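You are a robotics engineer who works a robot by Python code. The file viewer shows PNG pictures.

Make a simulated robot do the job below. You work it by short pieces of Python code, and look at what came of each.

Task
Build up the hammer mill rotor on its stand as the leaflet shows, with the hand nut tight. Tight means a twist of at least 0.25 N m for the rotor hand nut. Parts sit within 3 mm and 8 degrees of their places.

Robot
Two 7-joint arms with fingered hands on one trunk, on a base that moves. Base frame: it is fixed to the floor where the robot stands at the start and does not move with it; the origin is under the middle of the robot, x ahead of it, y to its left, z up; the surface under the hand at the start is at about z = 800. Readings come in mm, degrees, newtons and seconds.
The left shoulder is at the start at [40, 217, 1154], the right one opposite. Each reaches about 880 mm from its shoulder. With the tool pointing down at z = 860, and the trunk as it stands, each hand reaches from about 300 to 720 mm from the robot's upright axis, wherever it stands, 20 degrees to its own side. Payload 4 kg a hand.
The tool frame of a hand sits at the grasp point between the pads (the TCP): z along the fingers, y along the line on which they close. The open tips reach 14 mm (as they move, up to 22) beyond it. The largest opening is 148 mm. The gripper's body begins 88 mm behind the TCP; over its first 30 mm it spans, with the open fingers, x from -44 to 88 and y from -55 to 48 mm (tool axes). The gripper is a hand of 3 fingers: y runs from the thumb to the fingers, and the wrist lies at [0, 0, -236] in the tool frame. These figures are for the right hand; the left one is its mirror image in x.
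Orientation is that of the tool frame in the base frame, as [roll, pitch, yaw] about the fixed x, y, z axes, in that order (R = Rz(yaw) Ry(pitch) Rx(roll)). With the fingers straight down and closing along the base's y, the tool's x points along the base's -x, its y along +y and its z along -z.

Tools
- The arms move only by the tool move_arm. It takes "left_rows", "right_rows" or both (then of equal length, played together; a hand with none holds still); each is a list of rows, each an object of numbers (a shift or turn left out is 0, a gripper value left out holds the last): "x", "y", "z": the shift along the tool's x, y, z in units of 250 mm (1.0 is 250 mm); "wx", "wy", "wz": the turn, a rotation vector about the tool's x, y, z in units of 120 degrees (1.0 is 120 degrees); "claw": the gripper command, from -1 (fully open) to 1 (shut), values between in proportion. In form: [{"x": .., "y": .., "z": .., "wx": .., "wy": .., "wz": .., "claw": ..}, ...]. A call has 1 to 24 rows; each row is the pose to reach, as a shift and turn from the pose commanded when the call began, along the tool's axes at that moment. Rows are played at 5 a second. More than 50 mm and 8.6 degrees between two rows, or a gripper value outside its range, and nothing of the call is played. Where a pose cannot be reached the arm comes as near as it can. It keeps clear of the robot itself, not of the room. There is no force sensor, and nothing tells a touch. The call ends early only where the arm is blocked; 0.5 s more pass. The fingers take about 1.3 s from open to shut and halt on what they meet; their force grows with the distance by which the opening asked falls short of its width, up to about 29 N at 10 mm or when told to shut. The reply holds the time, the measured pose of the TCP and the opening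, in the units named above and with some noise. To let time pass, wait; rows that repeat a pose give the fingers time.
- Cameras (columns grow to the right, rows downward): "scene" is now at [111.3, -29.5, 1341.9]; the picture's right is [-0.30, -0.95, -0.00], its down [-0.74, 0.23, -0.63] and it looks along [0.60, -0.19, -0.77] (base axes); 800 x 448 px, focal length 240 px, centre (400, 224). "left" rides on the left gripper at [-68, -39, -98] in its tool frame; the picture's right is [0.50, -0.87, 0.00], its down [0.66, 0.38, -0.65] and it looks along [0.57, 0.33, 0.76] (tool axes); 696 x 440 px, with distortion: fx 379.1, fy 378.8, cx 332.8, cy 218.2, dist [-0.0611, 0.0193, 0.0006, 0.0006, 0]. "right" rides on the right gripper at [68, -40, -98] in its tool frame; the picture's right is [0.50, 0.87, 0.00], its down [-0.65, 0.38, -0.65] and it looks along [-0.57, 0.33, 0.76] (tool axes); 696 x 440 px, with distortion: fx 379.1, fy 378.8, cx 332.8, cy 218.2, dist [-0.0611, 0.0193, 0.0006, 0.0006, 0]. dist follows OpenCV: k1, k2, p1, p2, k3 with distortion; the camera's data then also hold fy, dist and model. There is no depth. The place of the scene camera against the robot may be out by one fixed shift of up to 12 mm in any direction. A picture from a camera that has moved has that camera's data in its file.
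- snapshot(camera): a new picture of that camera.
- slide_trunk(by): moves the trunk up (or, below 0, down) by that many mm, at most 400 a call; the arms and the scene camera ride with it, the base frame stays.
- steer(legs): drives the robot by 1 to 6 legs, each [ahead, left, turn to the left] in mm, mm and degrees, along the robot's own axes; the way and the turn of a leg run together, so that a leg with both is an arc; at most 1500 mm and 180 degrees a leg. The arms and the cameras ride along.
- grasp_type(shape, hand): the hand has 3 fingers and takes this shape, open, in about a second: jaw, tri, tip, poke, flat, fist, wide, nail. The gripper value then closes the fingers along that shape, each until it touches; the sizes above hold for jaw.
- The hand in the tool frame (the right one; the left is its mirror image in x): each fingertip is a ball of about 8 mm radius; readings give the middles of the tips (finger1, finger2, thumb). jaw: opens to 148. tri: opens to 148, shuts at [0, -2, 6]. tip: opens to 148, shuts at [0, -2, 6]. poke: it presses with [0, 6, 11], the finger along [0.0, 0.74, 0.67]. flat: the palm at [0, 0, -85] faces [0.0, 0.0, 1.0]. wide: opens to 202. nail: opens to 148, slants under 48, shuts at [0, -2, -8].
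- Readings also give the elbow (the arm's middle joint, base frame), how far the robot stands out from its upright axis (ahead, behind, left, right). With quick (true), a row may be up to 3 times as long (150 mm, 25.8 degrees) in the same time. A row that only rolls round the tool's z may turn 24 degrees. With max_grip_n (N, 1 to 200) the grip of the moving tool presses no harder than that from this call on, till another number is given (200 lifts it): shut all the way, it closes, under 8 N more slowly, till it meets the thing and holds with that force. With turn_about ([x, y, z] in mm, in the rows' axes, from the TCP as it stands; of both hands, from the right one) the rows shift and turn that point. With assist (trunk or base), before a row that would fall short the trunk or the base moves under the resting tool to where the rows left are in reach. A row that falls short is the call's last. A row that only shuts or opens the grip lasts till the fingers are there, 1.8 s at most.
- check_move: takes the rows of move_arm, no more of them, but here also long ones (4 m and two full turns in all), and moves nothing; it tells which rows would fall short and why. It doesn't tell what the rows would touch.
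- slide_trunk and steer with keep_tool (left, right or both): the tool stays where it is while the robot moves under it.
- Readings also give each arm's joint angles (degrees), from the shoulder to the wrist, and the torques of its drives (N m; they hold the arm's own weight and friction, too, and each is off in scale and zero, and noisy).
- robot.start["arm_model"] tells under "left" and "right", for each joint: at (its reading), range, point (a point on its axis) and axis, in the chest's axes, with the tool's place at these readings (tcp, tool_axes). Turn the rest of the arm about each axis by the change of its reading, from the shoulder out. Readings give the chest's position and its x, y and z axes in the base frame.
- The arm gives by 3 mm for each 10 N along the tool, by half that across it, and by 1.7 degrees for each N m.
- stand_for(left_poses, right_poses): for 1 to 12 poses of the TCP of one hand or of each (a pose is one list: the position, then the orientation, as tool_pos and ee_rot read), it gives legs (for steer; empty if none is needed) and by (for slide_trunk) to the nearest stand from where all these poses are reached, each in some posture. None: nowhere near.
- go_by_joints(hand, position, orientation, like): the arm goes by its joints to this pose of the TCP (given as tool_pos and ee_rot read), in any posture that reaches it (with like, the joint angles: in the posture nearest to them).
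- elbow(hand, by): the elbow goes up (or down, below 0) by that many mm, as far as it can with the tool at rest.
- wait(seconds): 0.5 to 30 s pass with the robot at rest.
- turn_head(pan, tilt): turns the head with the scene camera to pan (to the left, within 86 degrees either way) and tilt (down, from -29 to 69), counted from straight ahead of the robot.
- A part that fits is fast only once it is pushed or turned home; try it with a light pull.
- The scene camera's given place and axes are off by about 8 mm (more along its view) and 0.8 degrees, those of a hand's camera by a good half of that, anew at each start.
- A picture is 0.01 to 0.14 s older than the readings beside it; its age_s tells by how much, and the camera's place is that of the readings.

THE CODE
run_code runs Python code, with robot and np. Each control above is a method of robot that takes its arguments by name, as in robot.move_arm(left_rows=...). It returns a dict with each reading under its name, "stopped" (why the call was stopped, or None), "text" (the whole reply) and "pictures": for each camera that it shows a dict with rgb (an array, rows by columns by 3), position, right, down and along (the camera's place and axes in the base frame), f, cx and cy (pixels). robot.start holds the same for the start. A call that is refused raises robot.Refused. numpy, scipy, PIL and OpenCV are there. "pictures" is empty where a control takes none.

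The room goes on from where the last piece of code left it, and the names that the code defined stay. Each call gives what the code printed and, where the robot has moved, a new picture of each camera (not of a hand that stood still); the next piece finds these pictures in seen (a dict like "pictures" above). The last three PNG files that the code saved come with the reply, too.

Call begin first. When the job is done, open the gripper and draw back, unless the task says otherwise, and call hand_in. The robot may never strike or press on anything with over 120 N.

Request:
begin()

```text
The code runs in /workdir/runs/start0.
time_s: 0.0
left_tool_pos: [452.6, 0.6, 1157.1]
left_ee_rot: [179.9, -0.1, 180.0]
left_opening: 147.9
left_shape: jaw
left_fingertips: [[-71.2, 41.0, 6.2], [71.2, 41.1, 6.7], [0.5, -81.6, 6.2]]
left_joint angles: [121.4, 11.5, -91.4, 84.5, -100.9, 120.4, -56.5]
left_joint torques: [16.99, 1.37, 6.85, -2.06, -0.14, -0.08, 0.03]
left_elbow: [354.1, 259.8, 1345.8]
right_tool_pos: [300.4, -429.0, 1085.4]
right_ee_rot: [-180.0, -0.1, 180.0]
right_opening: 147.8
right_shape: jaw
right_fingertips: [[71.4, 40.9, 5.4], [-71.0, 41.4, 5.9], [-0.1, -82.5, 5.5]]
right_joint angles: [8.8, 110.7, 9.2, 122.5, -101.0, 114.8, 85.4]
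right_joint torques: [5.41, 13.61, 5.57, -2.64, -0.08, 0.12, -0.12]
right_elbow: [47.8, -557.9, 1293.0]
trunk travel left (down, up): [-325.0, 181.0]
robot x, y, heading: [1.3, -0.6, 0.2]
stands out: [547.0, 276.0, 319.0, 638.0]
chest position: [3.6, -2.7, 1154.1]
chest axes: [[1.0, 0.0, -0.0034], [0.0, 1.0, 0.0019], [0.0034, -0.0019, 1.0]]
head pan, tilt: [-17.3, 50.6]
at 0 s; pictures: scene, right, left
```

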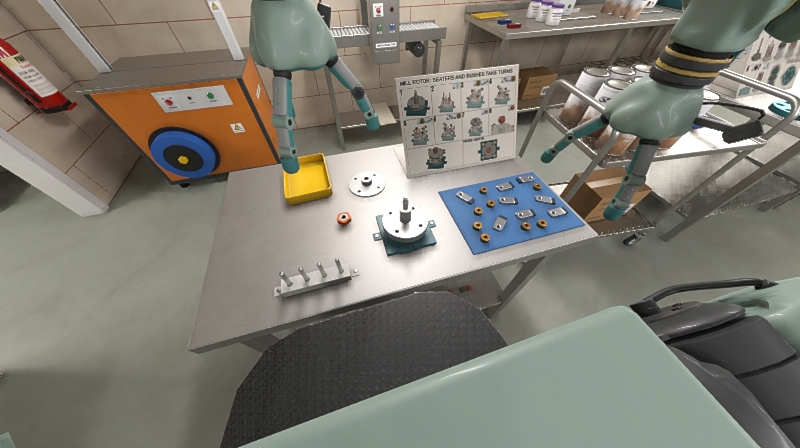

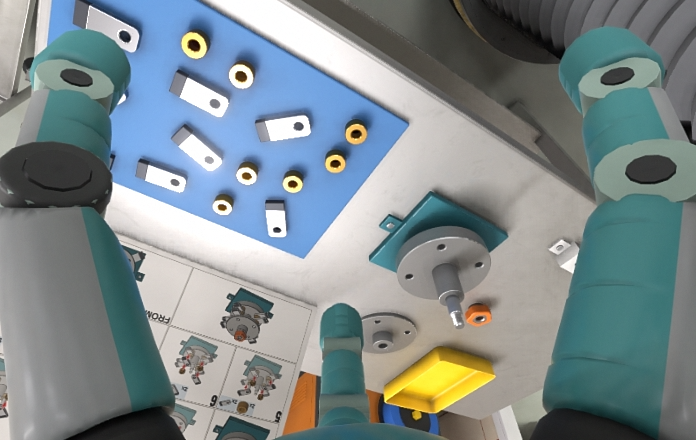

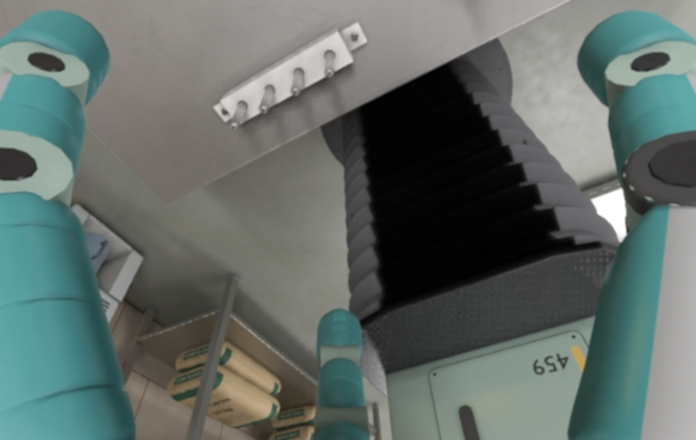

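```python
import numpy as np, cv2, os
from PIL import Image
print(robot.start.keys())
for k,v in robot.start.items():
    if k not in ('pictures','text'): print(k,v)
for c,p in robot.start['pictures'].items():
    print(c,{k:v for k,v in p.items() if k!='rgb'})
p=robot.start['pictures']['scene']
im=Image.fromarray(p['rgb'])
im.crop((380,55,540,185)).resize((1280,1040),Image.LANCZOS).save('a.png')
im.crop((260,140,600,310)).resize((1700,850),Image.LANCZOS).save('b.png')
print(dir(robot))
```

```text
dict_keys(['stopped', 'text', 'time_s', 'left_tool_pos', 'left_ee_rot', 'left_opening', 'left_shape', 'left_fingertips', 'left_joint angles', 'left_joint torques', 'left_elbow', 'right_tool_pos', 'right_ee_rot', 'right_opening', 'right_shape', 'right_fingertips', 'right_joint angles', 'right_joint torques', 'right_elbow', 'trunk travel left (down, up)', 'robot x, y, heading', 'stands out', 'chest position', 'chest axes', 'head pan, tilt', 'pictures', 'arm_model'])
stopped None
time_s 0.0
left_tool_pos [452.6, 0.6, 1157.1]
left_ee_rot [179.9, -0.1, 180.0]
left_opening 147.9
left_shape jaw
left_fingertips [[-71.2, 41.0, 6.2], [71.2, 41.1, 6.7], [0.5, -81.6, 6.2]]
left_joint angles [121.4, 11.5, -91.4, 84.5, -100.9, 120.4, -56.5]
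left_joint torques [16.99, 1.37, 6.85, -2.06, -0.14, -0.08, 0.03]
left_elbow [354.1, 259.8, 1345.8]
right_tool_pos [300.4, -429.0, 1085.4]
right_ee_rot [-180.0, -0.1, 180.0]
right_opening 147.8
right_shape jaw
right_fingertips [[71.4, 40.9, 5.4], [-71.0, 41.4, 5.9], [-0.1, -82.5, 5.5]]
right_joint angles [8.8, 110.7, 9.2, 122.5, -101.0, 114.8, 85.4]
right_joint torques [5.41, 13.61, 5.57, -2.64, -0.08, 0.12, -0.12]
right_elbow [47.8, -557.9, 1293.0]
trunk travel left (down, up) [-325.0, 181.0]
robot x, y, heading [1.3, -0.6, 0.2]
stands out [547.0, 276.0, 319.0, 638.0]
chest position [3.6, -2.7, 1154.1]
chest axes [[1.0, 0.0, -0.0034], [0.0, 1.0, 0.0019], [0.0034, -0.0019, 1.0]]
head pan, tilt [-17.3, 50.6]
arm_model {'left': {'at': [121.43, 11.5, -91.42, 84.51, -100.94, 120.44, -56.48], 'range': [[-66.0, 170.0], [-23.0, 147.0], [-147.0, 147.0], [2.0, 144.0], [-164.0, 164.0], [-164.0, 164.0], [-172.0, 172.0]], 'point': [[36.1, 148.6, 0.7], [36.1, 218.7, 0.5], [127.5, 240.7, 56.8], [346.3, 262.4, 190.6], [394.0, 186.3, 217.7], [443.4, 5.7, 243.0], [443.7, 5.6, 188.0]], 'axis': [[0.0, -1.0, 0.0019], [-0.5244, 0.0016, 0.8515], [-0.8344, -0.2003, -0.5135], [0.52, 0.0226, -0.8539], [-0.2616, 0.9558, -0.134], [0.475, 0.7235, 0.5009], [-0.0059, 0.0029, 1.0]], 'slides': [False, False, False, False, False, False, False], 'tcp': [444.8, 5.1, 7.3], 'tool_axes': [[-1.0, -0.0003, -0.0059], [-0.0003, 1.0, -0.0029], [0.0059, -0.0029, -1.0]]}, 'right': {'at': [8.82, 110.68, 9.23, 122.48, -100.99, 114.76, 85.43], 'range': [[-66.0, 170.0], [-23.0, 147.0], [-147.0, 147.0], [2.0, 144.0], [-164.0, 164.0], [-164.0, 164.0], [-172.0, 172.0]], 'point': [[36.1, -144.2, 1.2], [36.1, -214.4, 1.4], [30.0, -316.8, 39.8], [44.4, -554.1, 138.5], [132.4, -528.0, 158.2], [289.6, -424.0, 170.9], [289.9, -424.2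, 115.9]], 'axis': [[0.0, -1.0, 0.0019], [-0.9876, -0.0003, -0.1567], [-0.0554, -0.9349, 0.3505], [-0.3031, 0.3502, 0.8863], [0.8323, 0.5503, 0.0672], [0.0718, 0.8617, -0.5023], [0.0059, -0.0029, -1.0]], 'slides': [False, False, False, False, False, False, False], 'tcp': [291.0, -424.7, -64.8], 'tool_axes': [[-1.0, -0.0003, -0.0059], [-0.0002, 1.0, -0.0029], [0.0059, -0.0029, -1.0]]}}
scene {'position': array([ 111.3,  -29.5, 1341.9]), 'right': array([-2.969e-01, -9.549e-01, -8.000e-04]), 'down': array([-0.7398,  0.2305, -0.6321]), 'along': array([ 0.6037, -0.1871, -0.7749]), 'f': 240.3, 'cx': 400.0, 'cy': 224.0, 'age_s': 0.03}
right {'position': array([ 229.1, -467.9, 1182.7]), 'right': array([-0.4992,  0.8665,  0.0012]), 'down': array([0.6557, 0.3768, 0.6543]), 'along': array([ 0.5666,  0.3274, -0.7562]), 'f': 379.1, 'cx': 332.8, 'cy': 218.2, 'fy': 378.8, 'dist': array([-0.0611,  0.0193,  0.0006,  0.0006,  0.    ]), 'model': 'radial', 'age_s': 0.019}
left {'position': array([ 521. ,  -38.2, 1254.7]), 'right': array([-5.005e-01, -8.657e-01, -8.000e-04]), 'down': array([-0.6539,  0.3774,  0.6557]), 'along': array([-0.5673,  0.3287, -0.755 ]), 'f': 379.1, 'cx': 332.8, 'cy': 218.2, 'fy': 378.8, 'dist': array([-0.0611,  0.0193,  0.0006,  0.0006,  0.    ]), 'model': 'radial', 'age_s': 0.031}
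['Refused', '__class__', '__delattr__', '__dict__', '__dir__', '__doc__', '__eq__', '__firstlineno__', '__format__', '__ge__', '__getattr__', '__getattribute__', '__getstate__', '__gt__', '__hash__', '__init__', '__init_subclass__', '__le__', '__lt__', '__module__', '__ne__', '__new__', '__reduce__', '__reduce_ex__', '__repr__', '__setattr__', '__sizeof__', '__static_attributes__', '__str__', '__subclasshook__', '__weakref__', '_answer', '_n', 'start']
at 0 s; pictures: a.png, b.png
```

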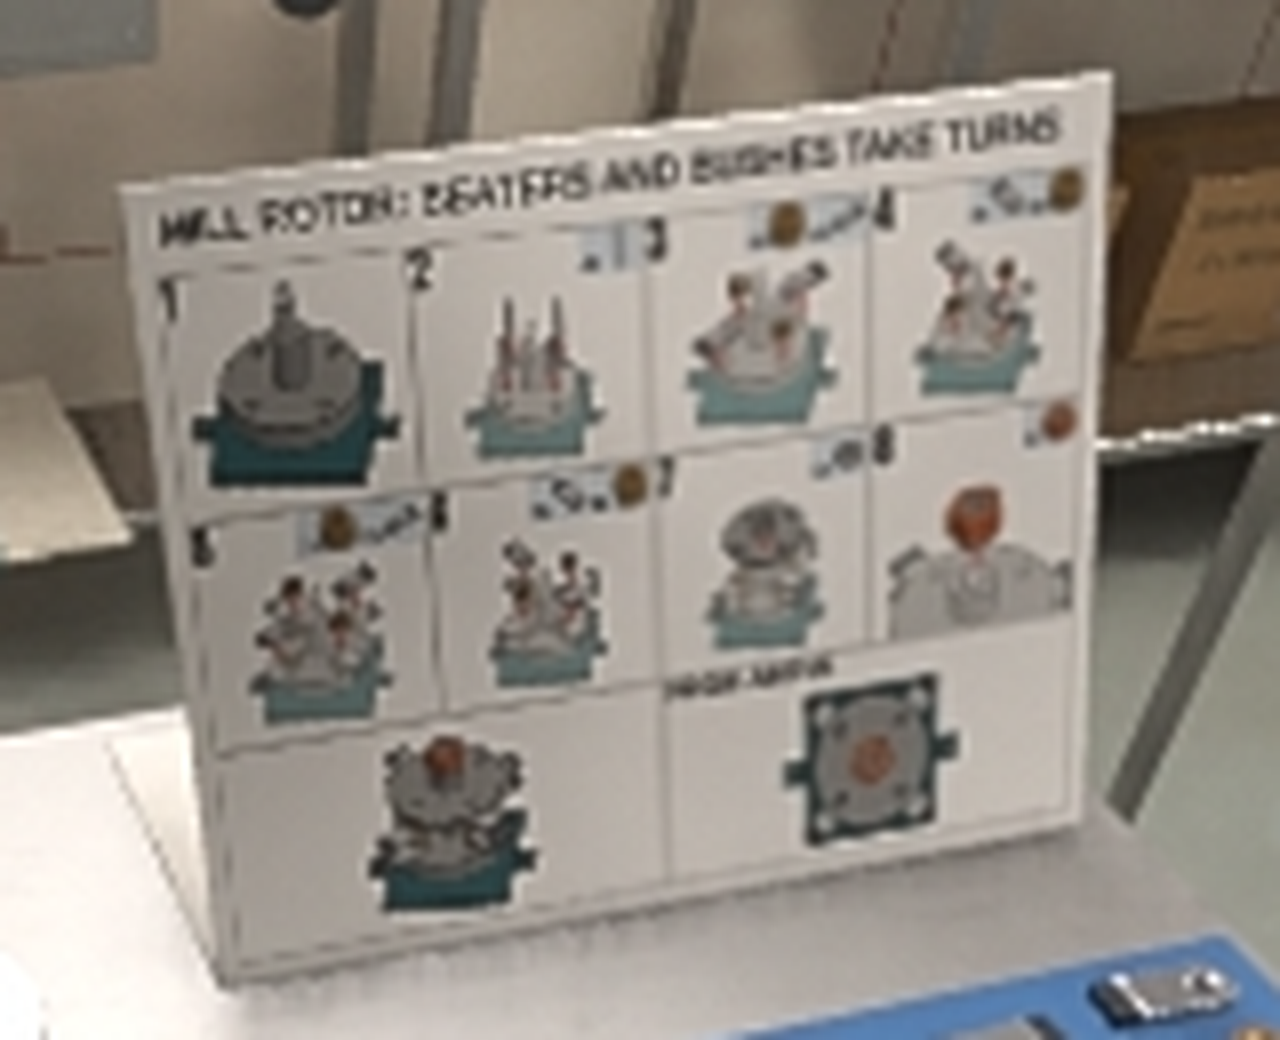

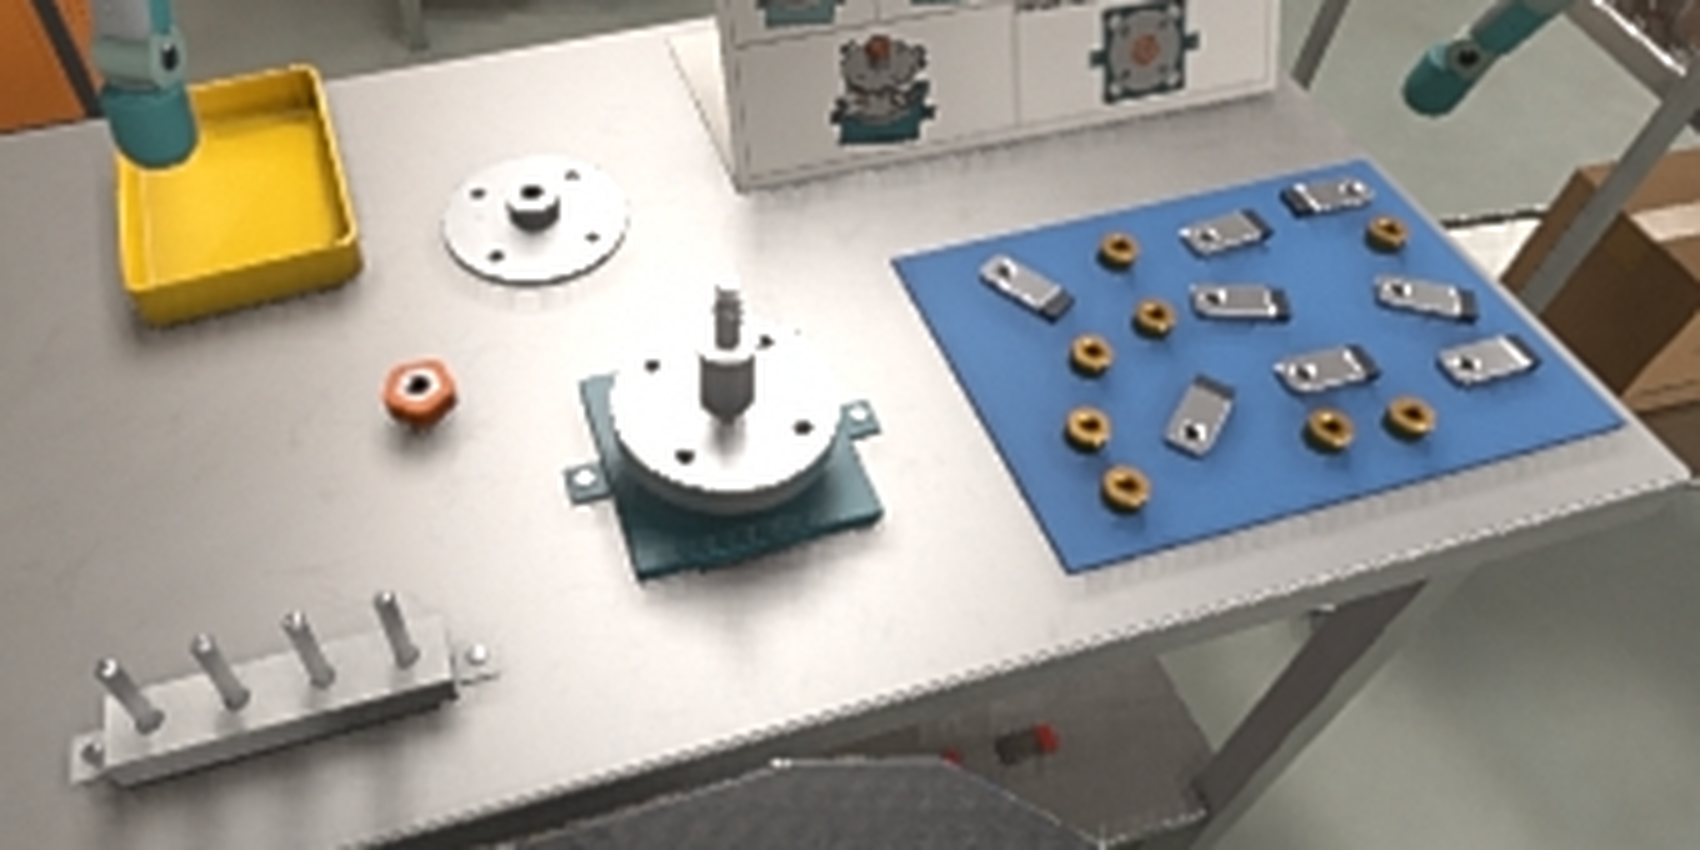

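```python
from scipy.spatial.transform import Rotation as Rot
import time
np.set_printoptions(precision=2,suppress=True,linewidth=150)
def rpy2R(e): return Rot.from_euler('xyz',e,degrees=True).as_matrix()
def R2rpy(R): return Rot.from_matrix(R).as_euler('xyz',degrees=True)
def Kmat(p):
    return np.array([[p['f'],0,p['cx']],[0,p.get('fy',p['f']),p['cy']],[0,0,1.]])
def camR(p): return np.stack([p['right'],p['down'],p['along']],1)
def ray(p,uv):
    d=np.array(p.get('dist',np.zeros(5)),float)
    n=cv2.undistortPoints(np.array(uv,float).reshape(-1,1,2),Kmat(p),d).reshape(-1,2)
    v=np.c_[n,np.ones(len(n))]@camR(p).T
    v/=np.linalg.norm(v,axis=1)[:,None]
    return v if np.ndim(uv)>1 else v[0]
def hit(p,uv,z):
    v=ray(p,uv); o=np.array(p['position'])
    if v.ndim==1: return o+v*(z-o[2])/v[2]
    return o+v*((z-o[2])/v[:,2])[:,None]
def proj(p,X):
    X=np.array(X,float); Xc=(X.reshape(-1,3)-p['position'])@camR(p)
    d=np.array(p.get('dist',np.zeros(5)),float)
    uv,_=cv2.projectPoints(Xc,np.zeros(3),np.zeros(3),Kmat(p),d)
    uv=uv.reshape(-1,2)
    return uv if X.ndim>1 else uv[0]
def tri(obs):
    A=np.zeros((3,3));b=np.zeros(3)
    for p,uv in obs:
        v=ray(p,uv);M=np.eye(3)-np.outer(v,v);A+=M;b+=M@p['position']
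    X=np.linalg.solve(A,b)
    return X,[np.linalg.norm(proj(p,X)-uv) for p,uv in obs]
S0=robot.start['pictures']['scene'];R0=robot.start['pictures']['right'];L0=robot.start['pictures']['left']
def z5(u,v): return (260+u/5,140+v/5)
for n,uv in dict(leafBL=z5(742,190),leafBR=z5(1275,88),mat1=z5(893,262),mat2=z5(1365,160),mat3=z5(1622,427),mat4=z5(1070,573),nut=z5(420,410),disc=z5(536,220),stand1=z5(640,578),stand2=z5(882,518),rack1=z5(92,752),rack2=z5(478,654),tableFL=(190,350),tableFR=(598,234),tableBL=(228,172)).items():
    print(n,hit(S0,uv,800))
print(tri([(S0,z5(1070,573)),(R0,(409,124))]))
print(tri([(S0,z5(893,262)),(R0,(304,258))]))
print('shaft top',tri([(S0,z5(727,290)),(R0,(459,323))]))
print('nut',tri([(S0,z5(418,384)),(R0,(480,319))]))
print('pin',tri([(S0,z5(387,597)),(L0,(331,73))]))
print('pin',tri([(S0,z5(107,664)),(L0,(234,125))]))
```

```text
leafBL [ 720.33 -248.77  800.  ]
leafBR [ 712.22 -668.08  800.  ]
mat1 [ 622.96 -319.91  800.  ]
mat2 [ 620.02 -679.12  800.  ]
mat3 [ 369.7 -668.3  800. ]
mat4 [ 376.07 -315.64  800.  ]
nut [589.53  -5.9  800.  ]
disc [ 732.35 -106.49  800.  ]
stand1 [440.51 -98.41 800.  ]
stand2 [ 438.04 -234.66  800.  ]
rack1 [425.04 175.92 800.  ]
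rack2 [421.81  -8.84 800.  ]
tableFL [344.23 347.04 800.  ]
tableFR [ 333.15 -681.19  800.  ]
tableBL [941.14 350.03 800.  ]
(array([ 356.69, -304.44,  820.53]), [np.float64(3.525019030401871), np.float64(8.34807236057908)])
(array([ 595.03, -306.76,  819.29]), [np.float64(2.298905235177615), np.float64(5.076410463666837)])
shaft top (array([ 482.72, -159.25,  943.5 ]), [np.float64(3.2639269232383743), np.float64(6.68328660472151)])
nut (array([560.55,  -9.71, 842.55]), [np.float64(2.8087345314323215), np.float64(4.830123224625758)])
pin (array([408.73,  24.52, 891.91]), [np.float64(2.1238155132811967), np.float64(4.6970632641683405)])
pin (array([412.62, 140.32, 891.12]), [np.float64(2.2917545105882735), np.float64(4.136577840280386)])
at 0 s; pictures: none, as the robot has not moved
```

```python
last=dict(robot.start)
def upd(r):
    global last
    for k,v in r.items():
        if k!='pictures': last[k]=v
    if r.get('stopped'): print('STOPPED:',r['stopped'])
    return r
def pose(h): return np.array(last[h+'_tool_pos'],float),rpy2R(last[h+'_ee_rot'])
def mkrows(p0,R0_,way,step=40,astep=8,claw=None):
    rows=[];pa,Ra=p0,R0_
    for (p,R) in way:
        p=np.array(p,float)
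        rv=Rot.from_matrix(Ra.T@R).as_rotvec()
        n=max(1,int(np.ceil(max(np.linalg.norm(p-pa)/step,np.degrees(np.linalg.norm(rv))/astep))))
        for i in range(1,n+1):
            t=i/n;pp=pa+(p-pa)*t;RR=Ra@Rot.from_rotvec(rv*t).as_matrix()
            rows.append((pp,RR))
        pa,Ra=p,R
    return rows
def torow(p0,R0_,pp,RR,claw=None):
    d=R0_.T@(pp-p0)/250;w=np.degrees(Rot.from_matrix(R0_.T@RR).as_rotvec())/120
    r=dict(x=float(d[0]),y=float(d[1]),z=float(d[2]),wx=float(w[0]),wy=float(w[1]),wz=float(w[2]))
    if claw is not None: r['claw']=float(claw)
    return r
def path(h,way,step=40,astep=8,claw=None,check=False,**kw):
    p0,R0_=pose(h)
    way=[(p0 if p is None else p, R0_ if R is None else R) for p,R in way]
    ps=mkrows(p0,R0_,way,step,astep)
    if check:
        if len(ps)>24: ps=[ps[i] for i in np.linspace(0,len(ps)-1,24).astype(int)]
        r=robot.check_move(**{h+'_rows':[torow(p0,R0_,*q) for q in ps]});print(r['text']);return r
    while ps:
        ch,ps=ps[:24],ps[24:]
        r=upd(robot.move_arm(**{h+'_rows':[torow(p0,R0_,*q,claw) for q in ch]},**kw))
        if r.get('stopped'): break
        p0,R0_=ch[-1]
    return r
def goto(h,p=None,R=None,**kw): return path(h,[(p,R)],**kw)
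def Rz(a): return Rot.from_euler('z',a,degrees=True).as_matrix()
def Ry(a): return Rot.from_euler('y',a,degrees=True).as_matrix()
def Rx(a): return Rot.from_euler('x',a,degrees=True).as_matrix()
DOWN=np.diag([-1.,1,-1])
CAMO={'right':np.array([68,-40,-98.]),'left':np.array([-68,-39,-98.])}
def snap(c):
    r=robot.snapshot(camera=c);upd(r);return r['pictures'][c]
def st(h):
    print(h,'t',last['time_s'],last[h+'_tool_pos'],last[h+'_ee_rot'],'open',last[h+'_opening'],'q',last[h+'_joint angles'])
def save(p,name,box=None,s=2,rot=0):
    im=Image.fromarray(p['rgb'] if isinstance(p,dict) else p)
    if box: im=im.crop(box)
    im=im.resize((int(im.width*s),int(im.height*s)),Image.BICUBIC)
    if rot: im=im.rotate(rot,expand=True)
    im.save(name)
Rl=Ry(-32)@Rz(-30)@DOWN
print(Rl@np.array([-0.57,0.33,0.76]), Rl@CAMO['right'])
cam=np.array([450,-440,1090.])
pt=cam-Rl@CAMO['right'];print(pt)
goto('right',pt,Rl,check=True)
```

```text
[ 0.96  0.   -0.3 ] [-118.83   -0.64   41.3 ]
[ 568.83 -439.36 1048.7 ]
every row is in reach
right fingertips at the last pose, as now bent (base frame): [[534.0, -367.0, 1023.0], [638.0, -438.0, 1088.0], [534.0, -509.0, 1023.0]]
at 0 s; pictures: scene
```

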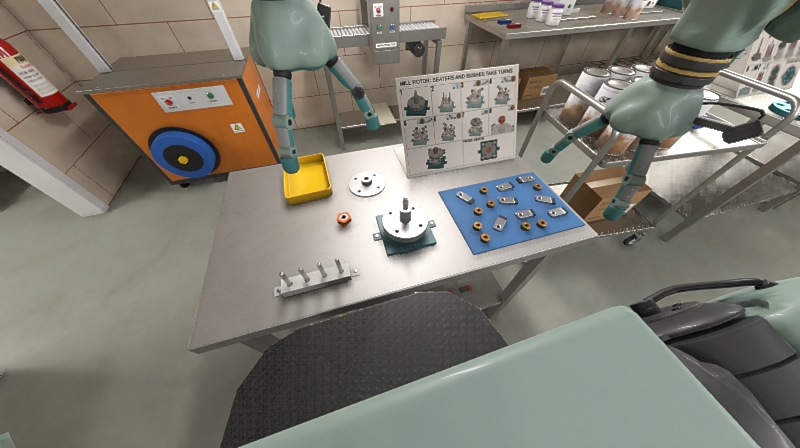

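```python
r=goto('right',pt-[20,0,0],Rl);st('right')
P1=snap('right');save(P1,'a.png',s=2.5,rot=180)
```

```text
right t 2.9 [546.2, -437.4, 1047.9] [162.5, 27.4, 145.6] open 147.8 q [-34.5, 115.3, 34.0, 104.6, -105.8, 63.5, 137.6]
at 3 s; pictures: scene, right, a.png
```

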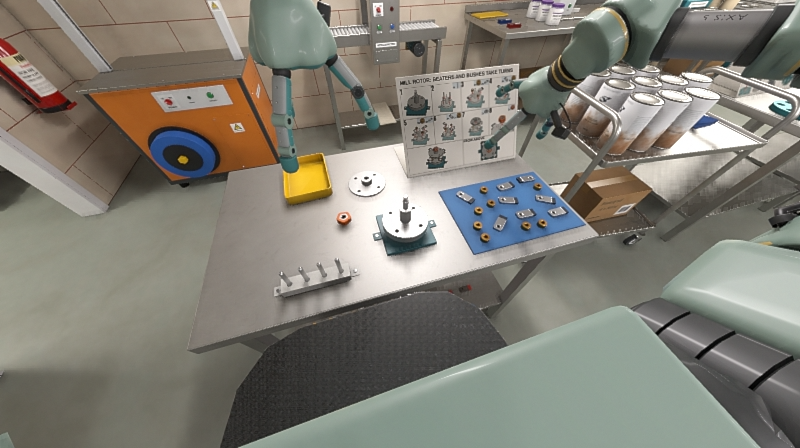

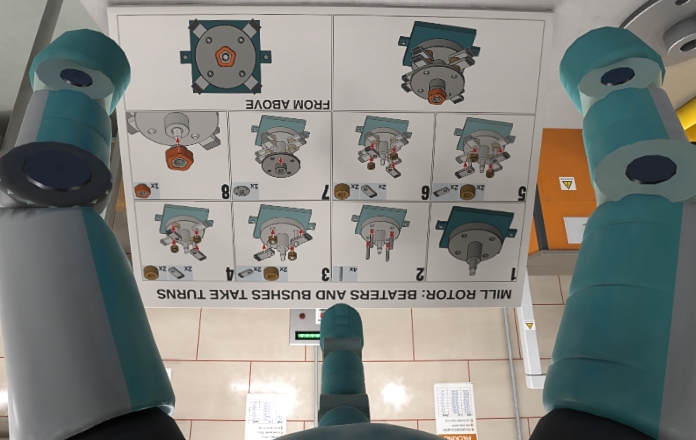

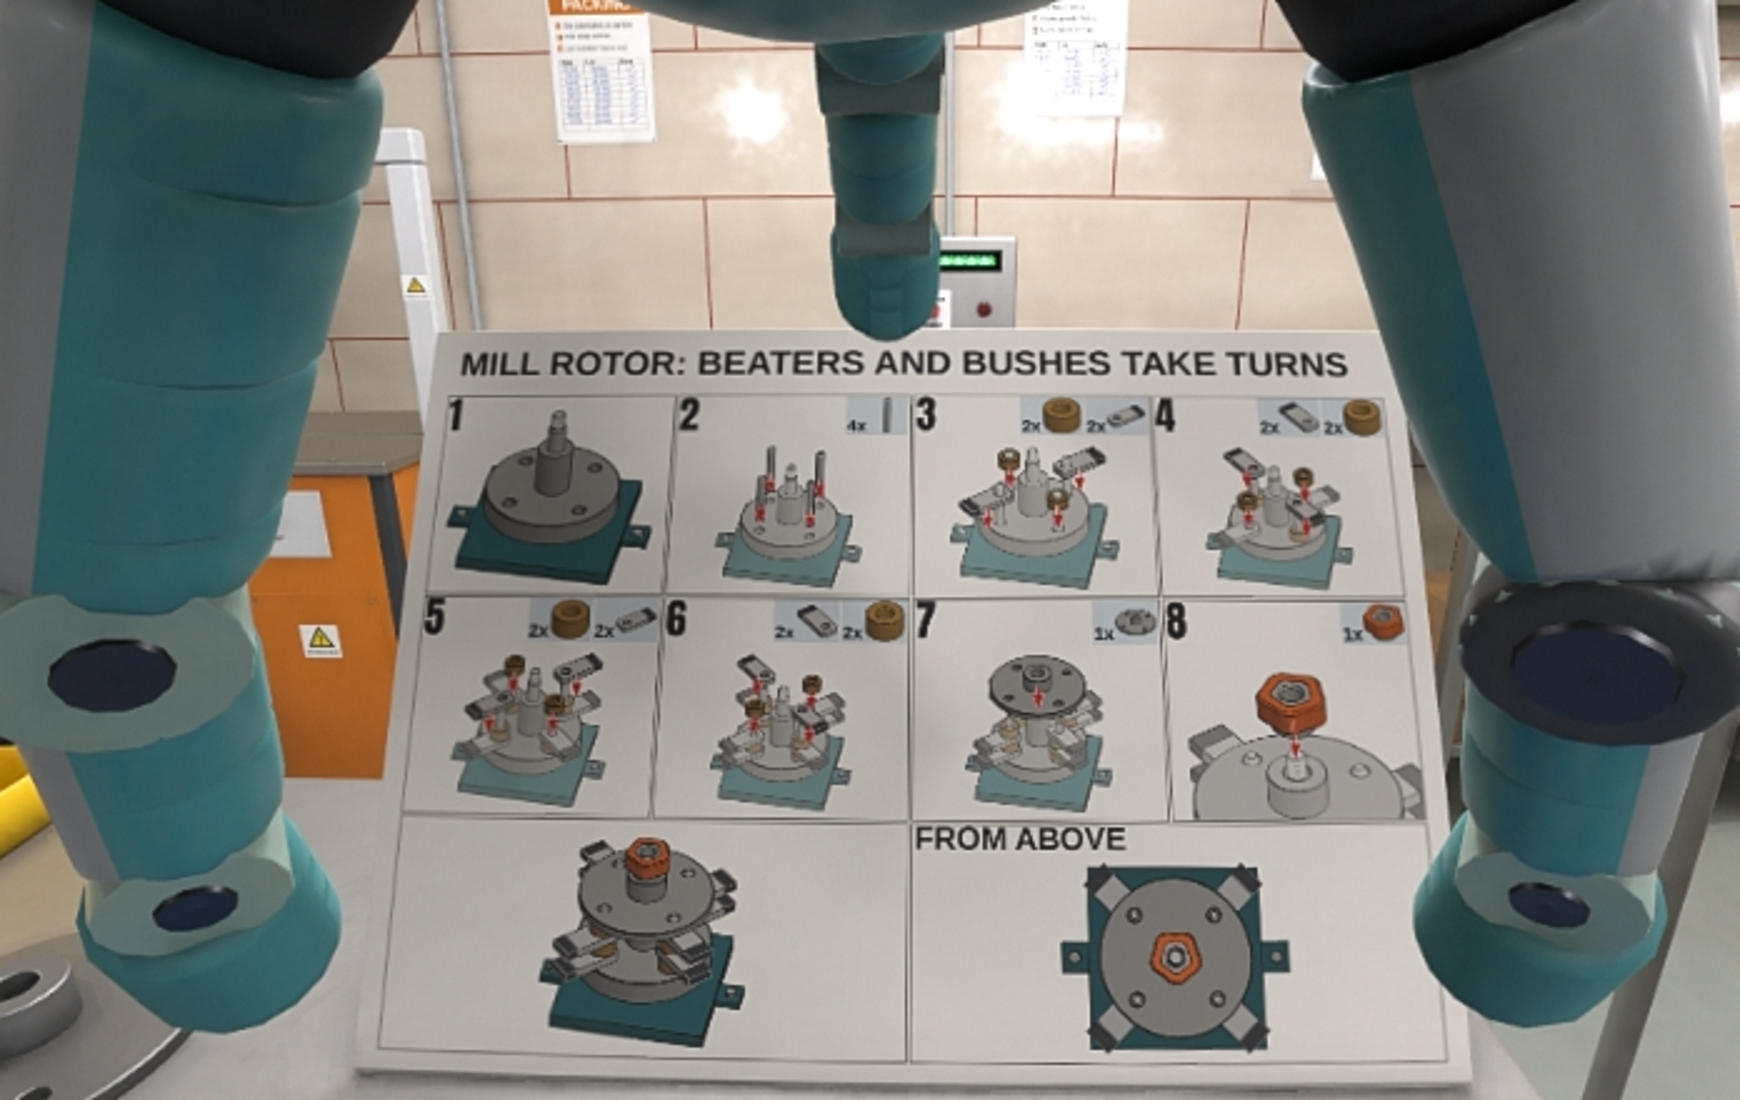

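```python
def un(u,v): return (696-u/2.5,440-v/2.5)
def z8(u,v): return (380+u/8,55+v/8)
for a,b in [((438,332),(120,187)),((1400,330),(1110,72)),((357,1068),(220,985)),((1472,1082),(1085,820))]:
    print(tri([(P1,un(*a)),(S0,z8(*b))]))
```

```text
(array([ 838.74, -238.81, 1066.72]), [np.float64(5.486539371802815), np.float64(2.361804366142006)])
(array([ 851.18, -659.78, 1063.89]), [np.float64(3.098947329443191), np.float64(1.2086458216580218)])
(array([ 693.54, -238.07,  816.18]), [np.float64(7.26643561023424), np.float64(1.8346271973866575)])
(array([ 656.06, -615.36,  845.88]), [np.float64(5.762400612559852), np.float64(1.125834550843772)])
at 3 s; pictures: none, as the robot has not moved
```

```python
Rl2=Ry(-18)@Rz(-30)@DOWN
nrm=np.array([-0.857,0,0.514])
def leafpt(y,s): return np.array([695,y,815])+s*np.array([0.514,0,0.857])
cam=leafpt(-520,160)+235*nrm
goto('right',cam-Rl2@CAMO['right'],Rl2);st('right')
P2=snap('right');save(P2,'a.png',box=(110,0,590,330),s=3.5,rot=180)
cam=leafpt(-360,160)+235*nrm
goto('right',cam-Rl2@CAMO['right'],Rl2);st('right')
P3=snap('right');save(P3,'b.png',box=(110,0,590,330),s=3.5,rot=180)
```

```text
right t 5.5 [671.4, -514.1, 1008.5] [170.4, 16.2, 148.5] open 147.8 q [-64.4, 145.0, 21.1, 37.8, -48.7, 72.0, 82.1]
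right t 7.7 [685.3, -361.5, 1001.9] [170.6, 15.4, 148.9] open 147.8 q [-63.9, 146.2, 45.7, 59.8, -80.6, 70.9, 115.9]
at 8 s; pictures: scene, right, a.png, b.png
```

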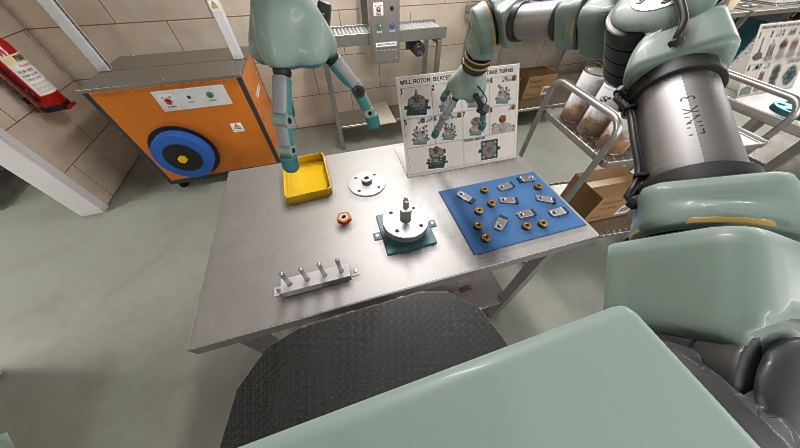

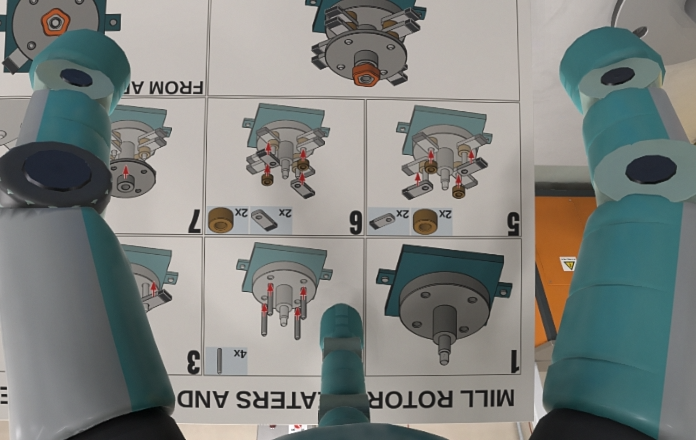

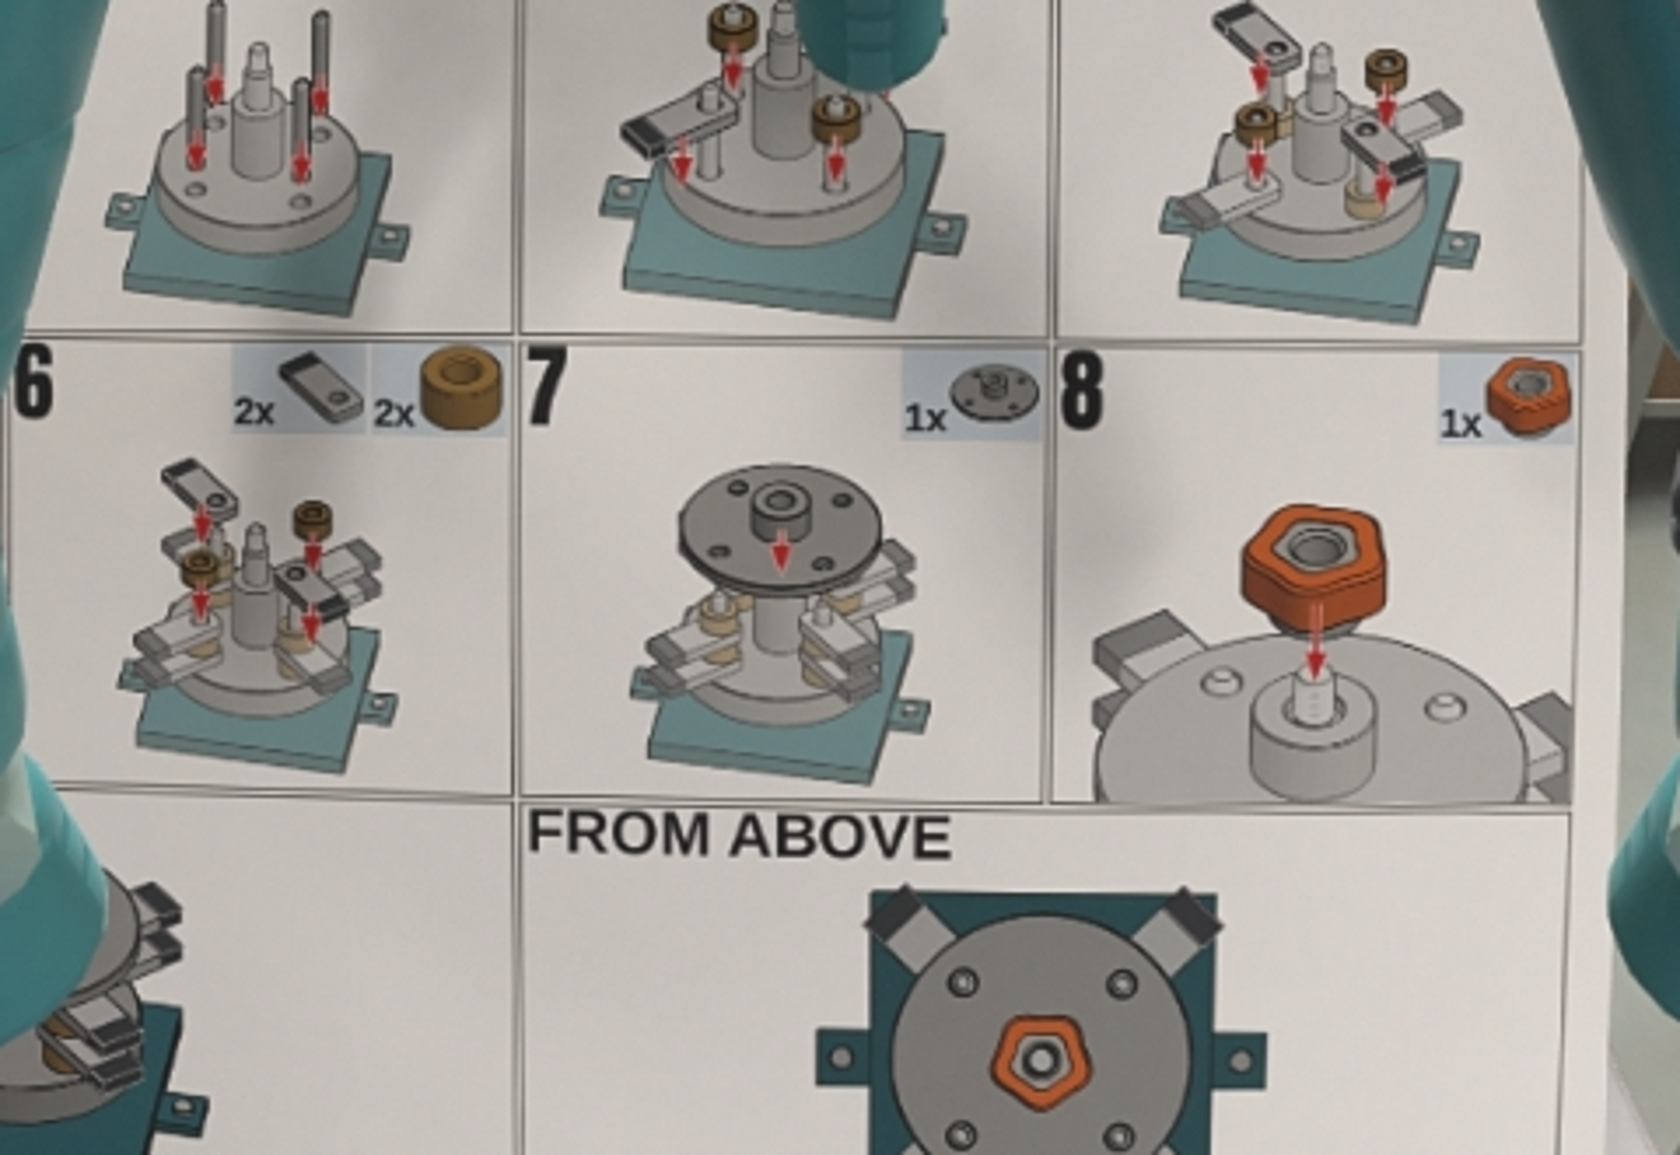

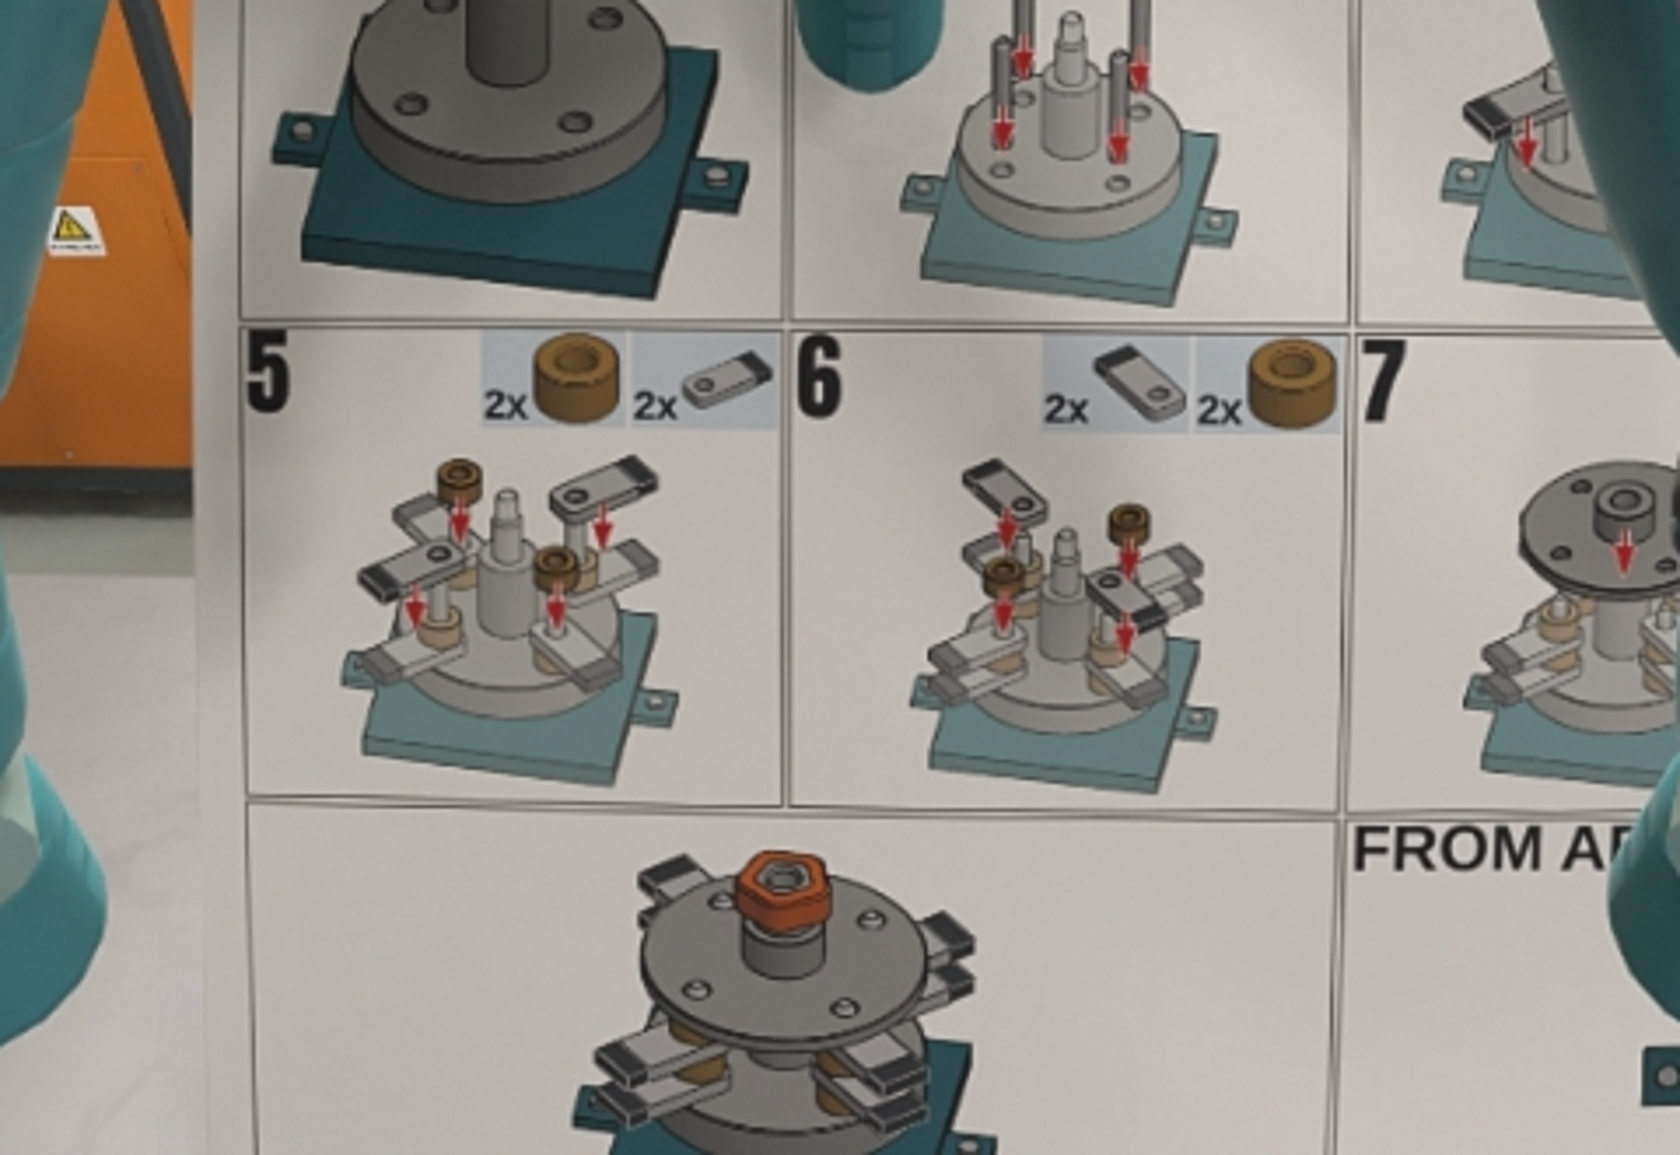

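```python
path('right',[([560,-380,1060],None),([400,-400,1020],DOWN)]);st('right')
goto('left',[400,330,1120],DOWN,check=True)
goto('left',[400,330,1120],DOWN);st('left')
ps=[]
for i in range(6):
    r=robot.snapshot(camera='right');ps.append(list(r.get('right_tool_pos',[]))+list(r.get('right_ee_rot',[]))+list(r['pictures']['right']['position']))
print(np.array(ps)); print(r['text'])
```

```text
right t 10.1 [398.8, -398.6, 1020.9] [-179.9, 0.1, -179.8] open 147.8 q [-26.9, 120.7, 25.4, 113.2, -93.3, 89.8, 97.5]
every row is in reach
left fingertips at the last pose, as now bent (base frame): [[469.0, 372.0, 1114.0], [327.0, 372.0, 1114.0], [399.0, 249.0, 1114.0]]
left t 13.2 [400.9, 328.3, 1120.1] [179.9, -0.1, 180.0] open 147.9 q [131.5, 59.6, -106.4, 109.7, -109.3, 127.2, -85.4]
[[ 331.1 -435.7 1120.2]
 [ 331.1 -435.7 1120.2]
 [ 331.1 -435.7 1120.2]
 [ 331.1 -435.7 1120.2]
 [ 331.1 -435.7 1120.2]
 [ 331.1 -435.7 1120.2]]
taken
at 13 s; pictures: scene, right, left
```

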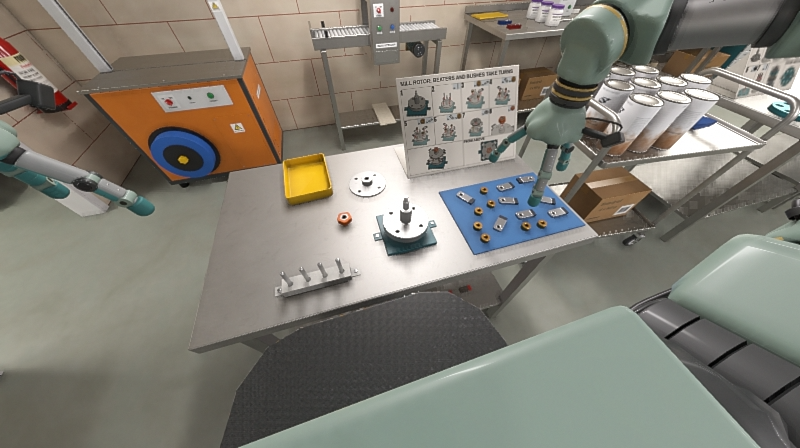

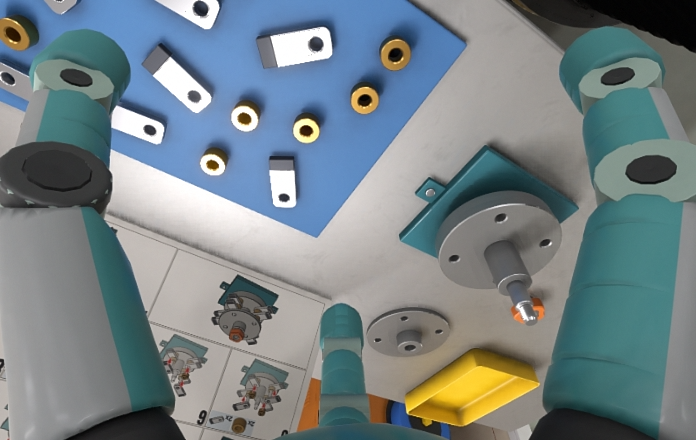

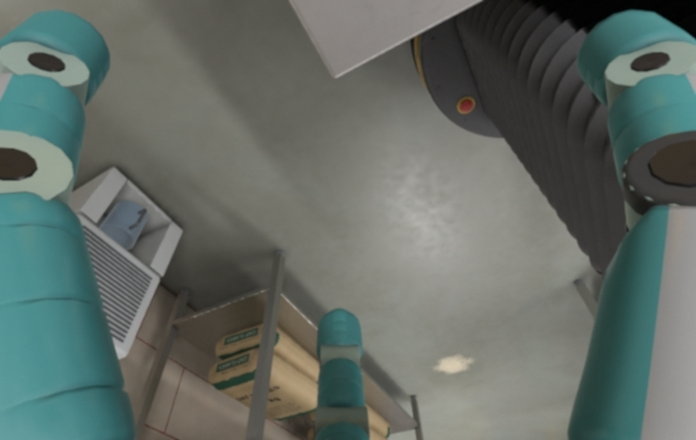

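```python
out=[]
for i in range(8):
    r=upd(robot.wait(seconds=0.5));p=snap('right');pp,RR=pose('right')
    out.append(np.r_[pp,last['right_ee_rot'],p['position'],RR.T@(p['position']-pp),p['along']*100])
print(np.array(out))
print(RR.T@camR(p))
print(r['text'])
```

```text
[[ 398.6  -398.2  1021.1  -179.8     0.   -179.9   331.1  -435.7  1120.2    67.57  -37.73  -98.97   56.36   32.42  -75.98]
 [ 398.6  -398.2  1021.1  -179.8     0.   -179.9   331.1  -435.7  1120.2    67.57  -37.73  -98.97   56.36   32.42  -75.98]
 [ 398.6  -398.2  1021.1  -179.8     0.   -179.9   331.1  -435.7  1120.2    67.57  -37.73  -98.97   56.36   32.42  -75.98]
 [ 398.6  -398.2  1021.1  -179.8     0.   -179.9   331.1  -435.7  1120.2    67.57  -37.73  -98.97   56.36   32.42  -75.98]
 [ 398.6  -398.2  1021.1  -179.8     0.   -179.9   331.1  -435.7  1120.2    67.57  -37.73  -98.97   56.36   32.42  -75.98]
 [ 398.6  -398.2  1021.1  -179.8     0.   -179.9   331.1  -435.7  1120.2    67.57  -37.73  -98.97   56.36   32.41  -75.98]
 [ 398.6  -398.2  1021.1  -179.8     0.   -179.9   331.1  -435.7  1120.2    67.57  -37.73  -98.97   56.36   32.42  -75.98]
 [ 398.6  -398.2  1021.1  -179.8     0.   -179.9   331.1  -435.7  1120.2    67.57  -37.73  -98.97   56.36   32.42  -75.98]]
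[[ 0.5  -0.66 -0.56]
 [ 0.87  0.38  0.33]
 [-0.   -0.65  0.76]]
time_s: 17.3
left_tool_pos: [400.6, 328.5, 1120.2]
left_ee_rot: [179.9, -0.1, 180.0]
left_opening: 147.9
left_shape: jaw
left_fingertips: [[-71.2, 41.0, 6.2], [71.2, 41.1, 6.7], [0.5, -81.6, 6.2]]
left_joint angles: [131.6, 59.6, -106.4, 109.8, -109.3, 127.3, -85.4]
left_joint torques: [11.35, -7.76, 6.46, -1.85, -0.08, -0.16, 0.07]
left_elbow: [203.1, 517.5, 1288.7]
right_tool_pos: [398.6, -398.2, 1021.1]
right_ee_rot: [-179.8, 0.0, -179.9]
right_opening: 147.8
right_shape: jaw
right_fingertips: [[71.4, 40.9, 5.4], [-71.0, 41.4, 5.9], [-0.1, -82.5, 5.5]]
right_joint angles: [-27.0, 120.7, 25.3, 112.9, -93.2, 89.8, 97.2]
right_joint torques: [10.04, 11.13, 6.37, -2.45, -0.07, 0.11, -0.09]
right_elbow: [154.4, -526.1, 1321.1]
trunk travel left (down, up): [-325.0, 181.0]
robot x, y, heading: [1.3, -0.6, 0.2]
stands out: [496.0, 276.0, 590.0, 605.0]
chest position: [3.9, -0.4, 1153.8]
chest axes: [[1.0, 0.0, -0.0034], [0.0, 1.0, 0.0002], [0.0034, -0.0002, 1.0]]
head pan, tilt: [-17.3, 50.6]
at 17 s; pictures: scene
```

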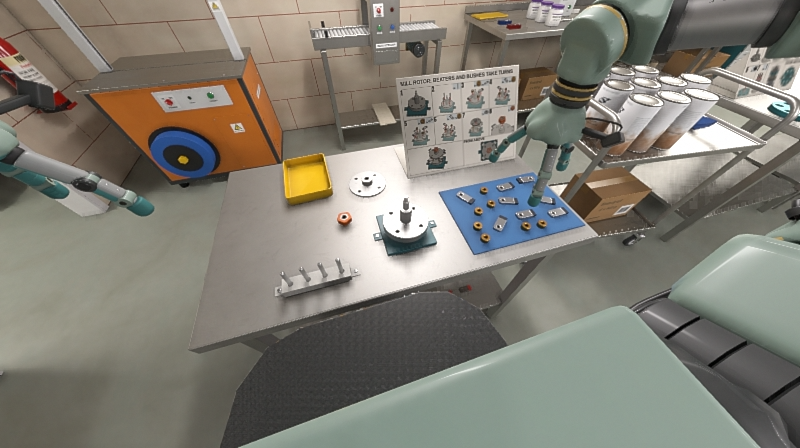

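```python
import pickle
V=[]
def view(h='right',w=0.5):
    upd(robot.wait(seconds=w));p=dict(snap(h));p['tp'],p['tR']=pose(h);p['q']=np.array(last[h+'_joint angles']);p['tips']=np.array(last[h+'_fingertips']);p['hand']=h
    p['chest']=np.array(last['chest position']);p['chestR']=np.array(last['chest axes']);p['tau']=np.array(last[h+'_joint torques'])
    V.append(p);p['id']=len(V)-1;return p
def lookpose(T,yaw,z,tilt=0,ang=28):
    R=Rz(yaw)@Rz(30)@Ry(tilt)@Rz(-30)@DOWN
    d=R@np.array([-0.866*np.sin(np.radians(ang)),0.5*np.sin(np.radians(ang)),np.cos(np.radians(ang))])
    co=R@CAMO['right'];cz=z+co[2]
    c=np.array(T)+d*(cz-T[2])/d[2]
    return c-co,R
T=np.array([480,-270,820.])
for yaw in [-60,-30,0,30,60,90,120,150]:
    p,R=lookpose(T,yaw,1000)
    r=goto('right',p,R);v=view();print(v['id'],yaw,p,v['tp'],v['tR'].T@(v['position']-v['tp']),v['q'])
def sheet(vs,name,cols=3,s=1):
    ims=[v['rgb'] if isinstance(v,dict) else v for v in vs]
    h,w=ims[0].shape[:2];rows=(len(ims)+cols-1)//cols
    M=np.zeros((rows*h,cols*w,3),np.uint8)
    for i,a in enumerate(ims): M[i//cols*h:i//cols*h+h,i%cols*w:i%cols*w+w]=a
    save(M,name,s=s)
sheet(V,'a.png')
```

```text
0 -60 [ 420.63 -234.99 1000.  ] [ 417.7 -256.1 1002.3] [ 68.69 -40.62 -98.88] [-34.4 145.8  25.4 119.  -72.3  61.7 172.5]
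1 -30 [ 411.08 -269.36 1000.  ] [ 411.1 -269.  1000.2] [ 68.12 -39.31 -97.08] [-37.9 137.6  33.2 120.2 -83.2  71.4 152.4]
2 0 [ 419.99 -303.91 1000.  ] [ 418.7 -306.  1000.6] [ 68.77 -39.22 -97.66] [-36.9 133.5  31.2 117.2 -85.4  75.2 115.2]
3 30 [ 444.99 -329.37 1000.  ] [ 444.7 -329.8 1001.5] [ 68.71 -38.94 -96.53] [-38.5 133.2  30.3 110.  -84.5  76.9  77.5]
4 60 [ 479.36 -338.92 1000.  ] [ 480.1 -338.  1000.5] [ 66.26 -39.1  -98.22] [-43.4 135.1  33.2 101.3 -83.7  78.9  42.1]
5 90 [ 513.91 -330.01 1000.  ] [ 514.4 -330.3  997.6] [ 66.2  -40.   -98.61] [-48.3 138.9  35.6  93.3 -81.5  79.4   8.4]
6 120 [ 539.37 -305.01 1000.  ] [ 539.2 -305.1 1000.2] [ 67.29 -38.48 -97.88] [-52.4 143.   39.7  87.7 -81.   81.8 -22.2]
7 150 [ 548.92 -270.64 1000.  ] [ 548.1 -270.9 1000.7] [ 69.35 -40.33 -97.47] [-54.1 146.7  42.1  86.6 -80.3  81.5 -49. ]
at 33 s; pictures: scene, right
```

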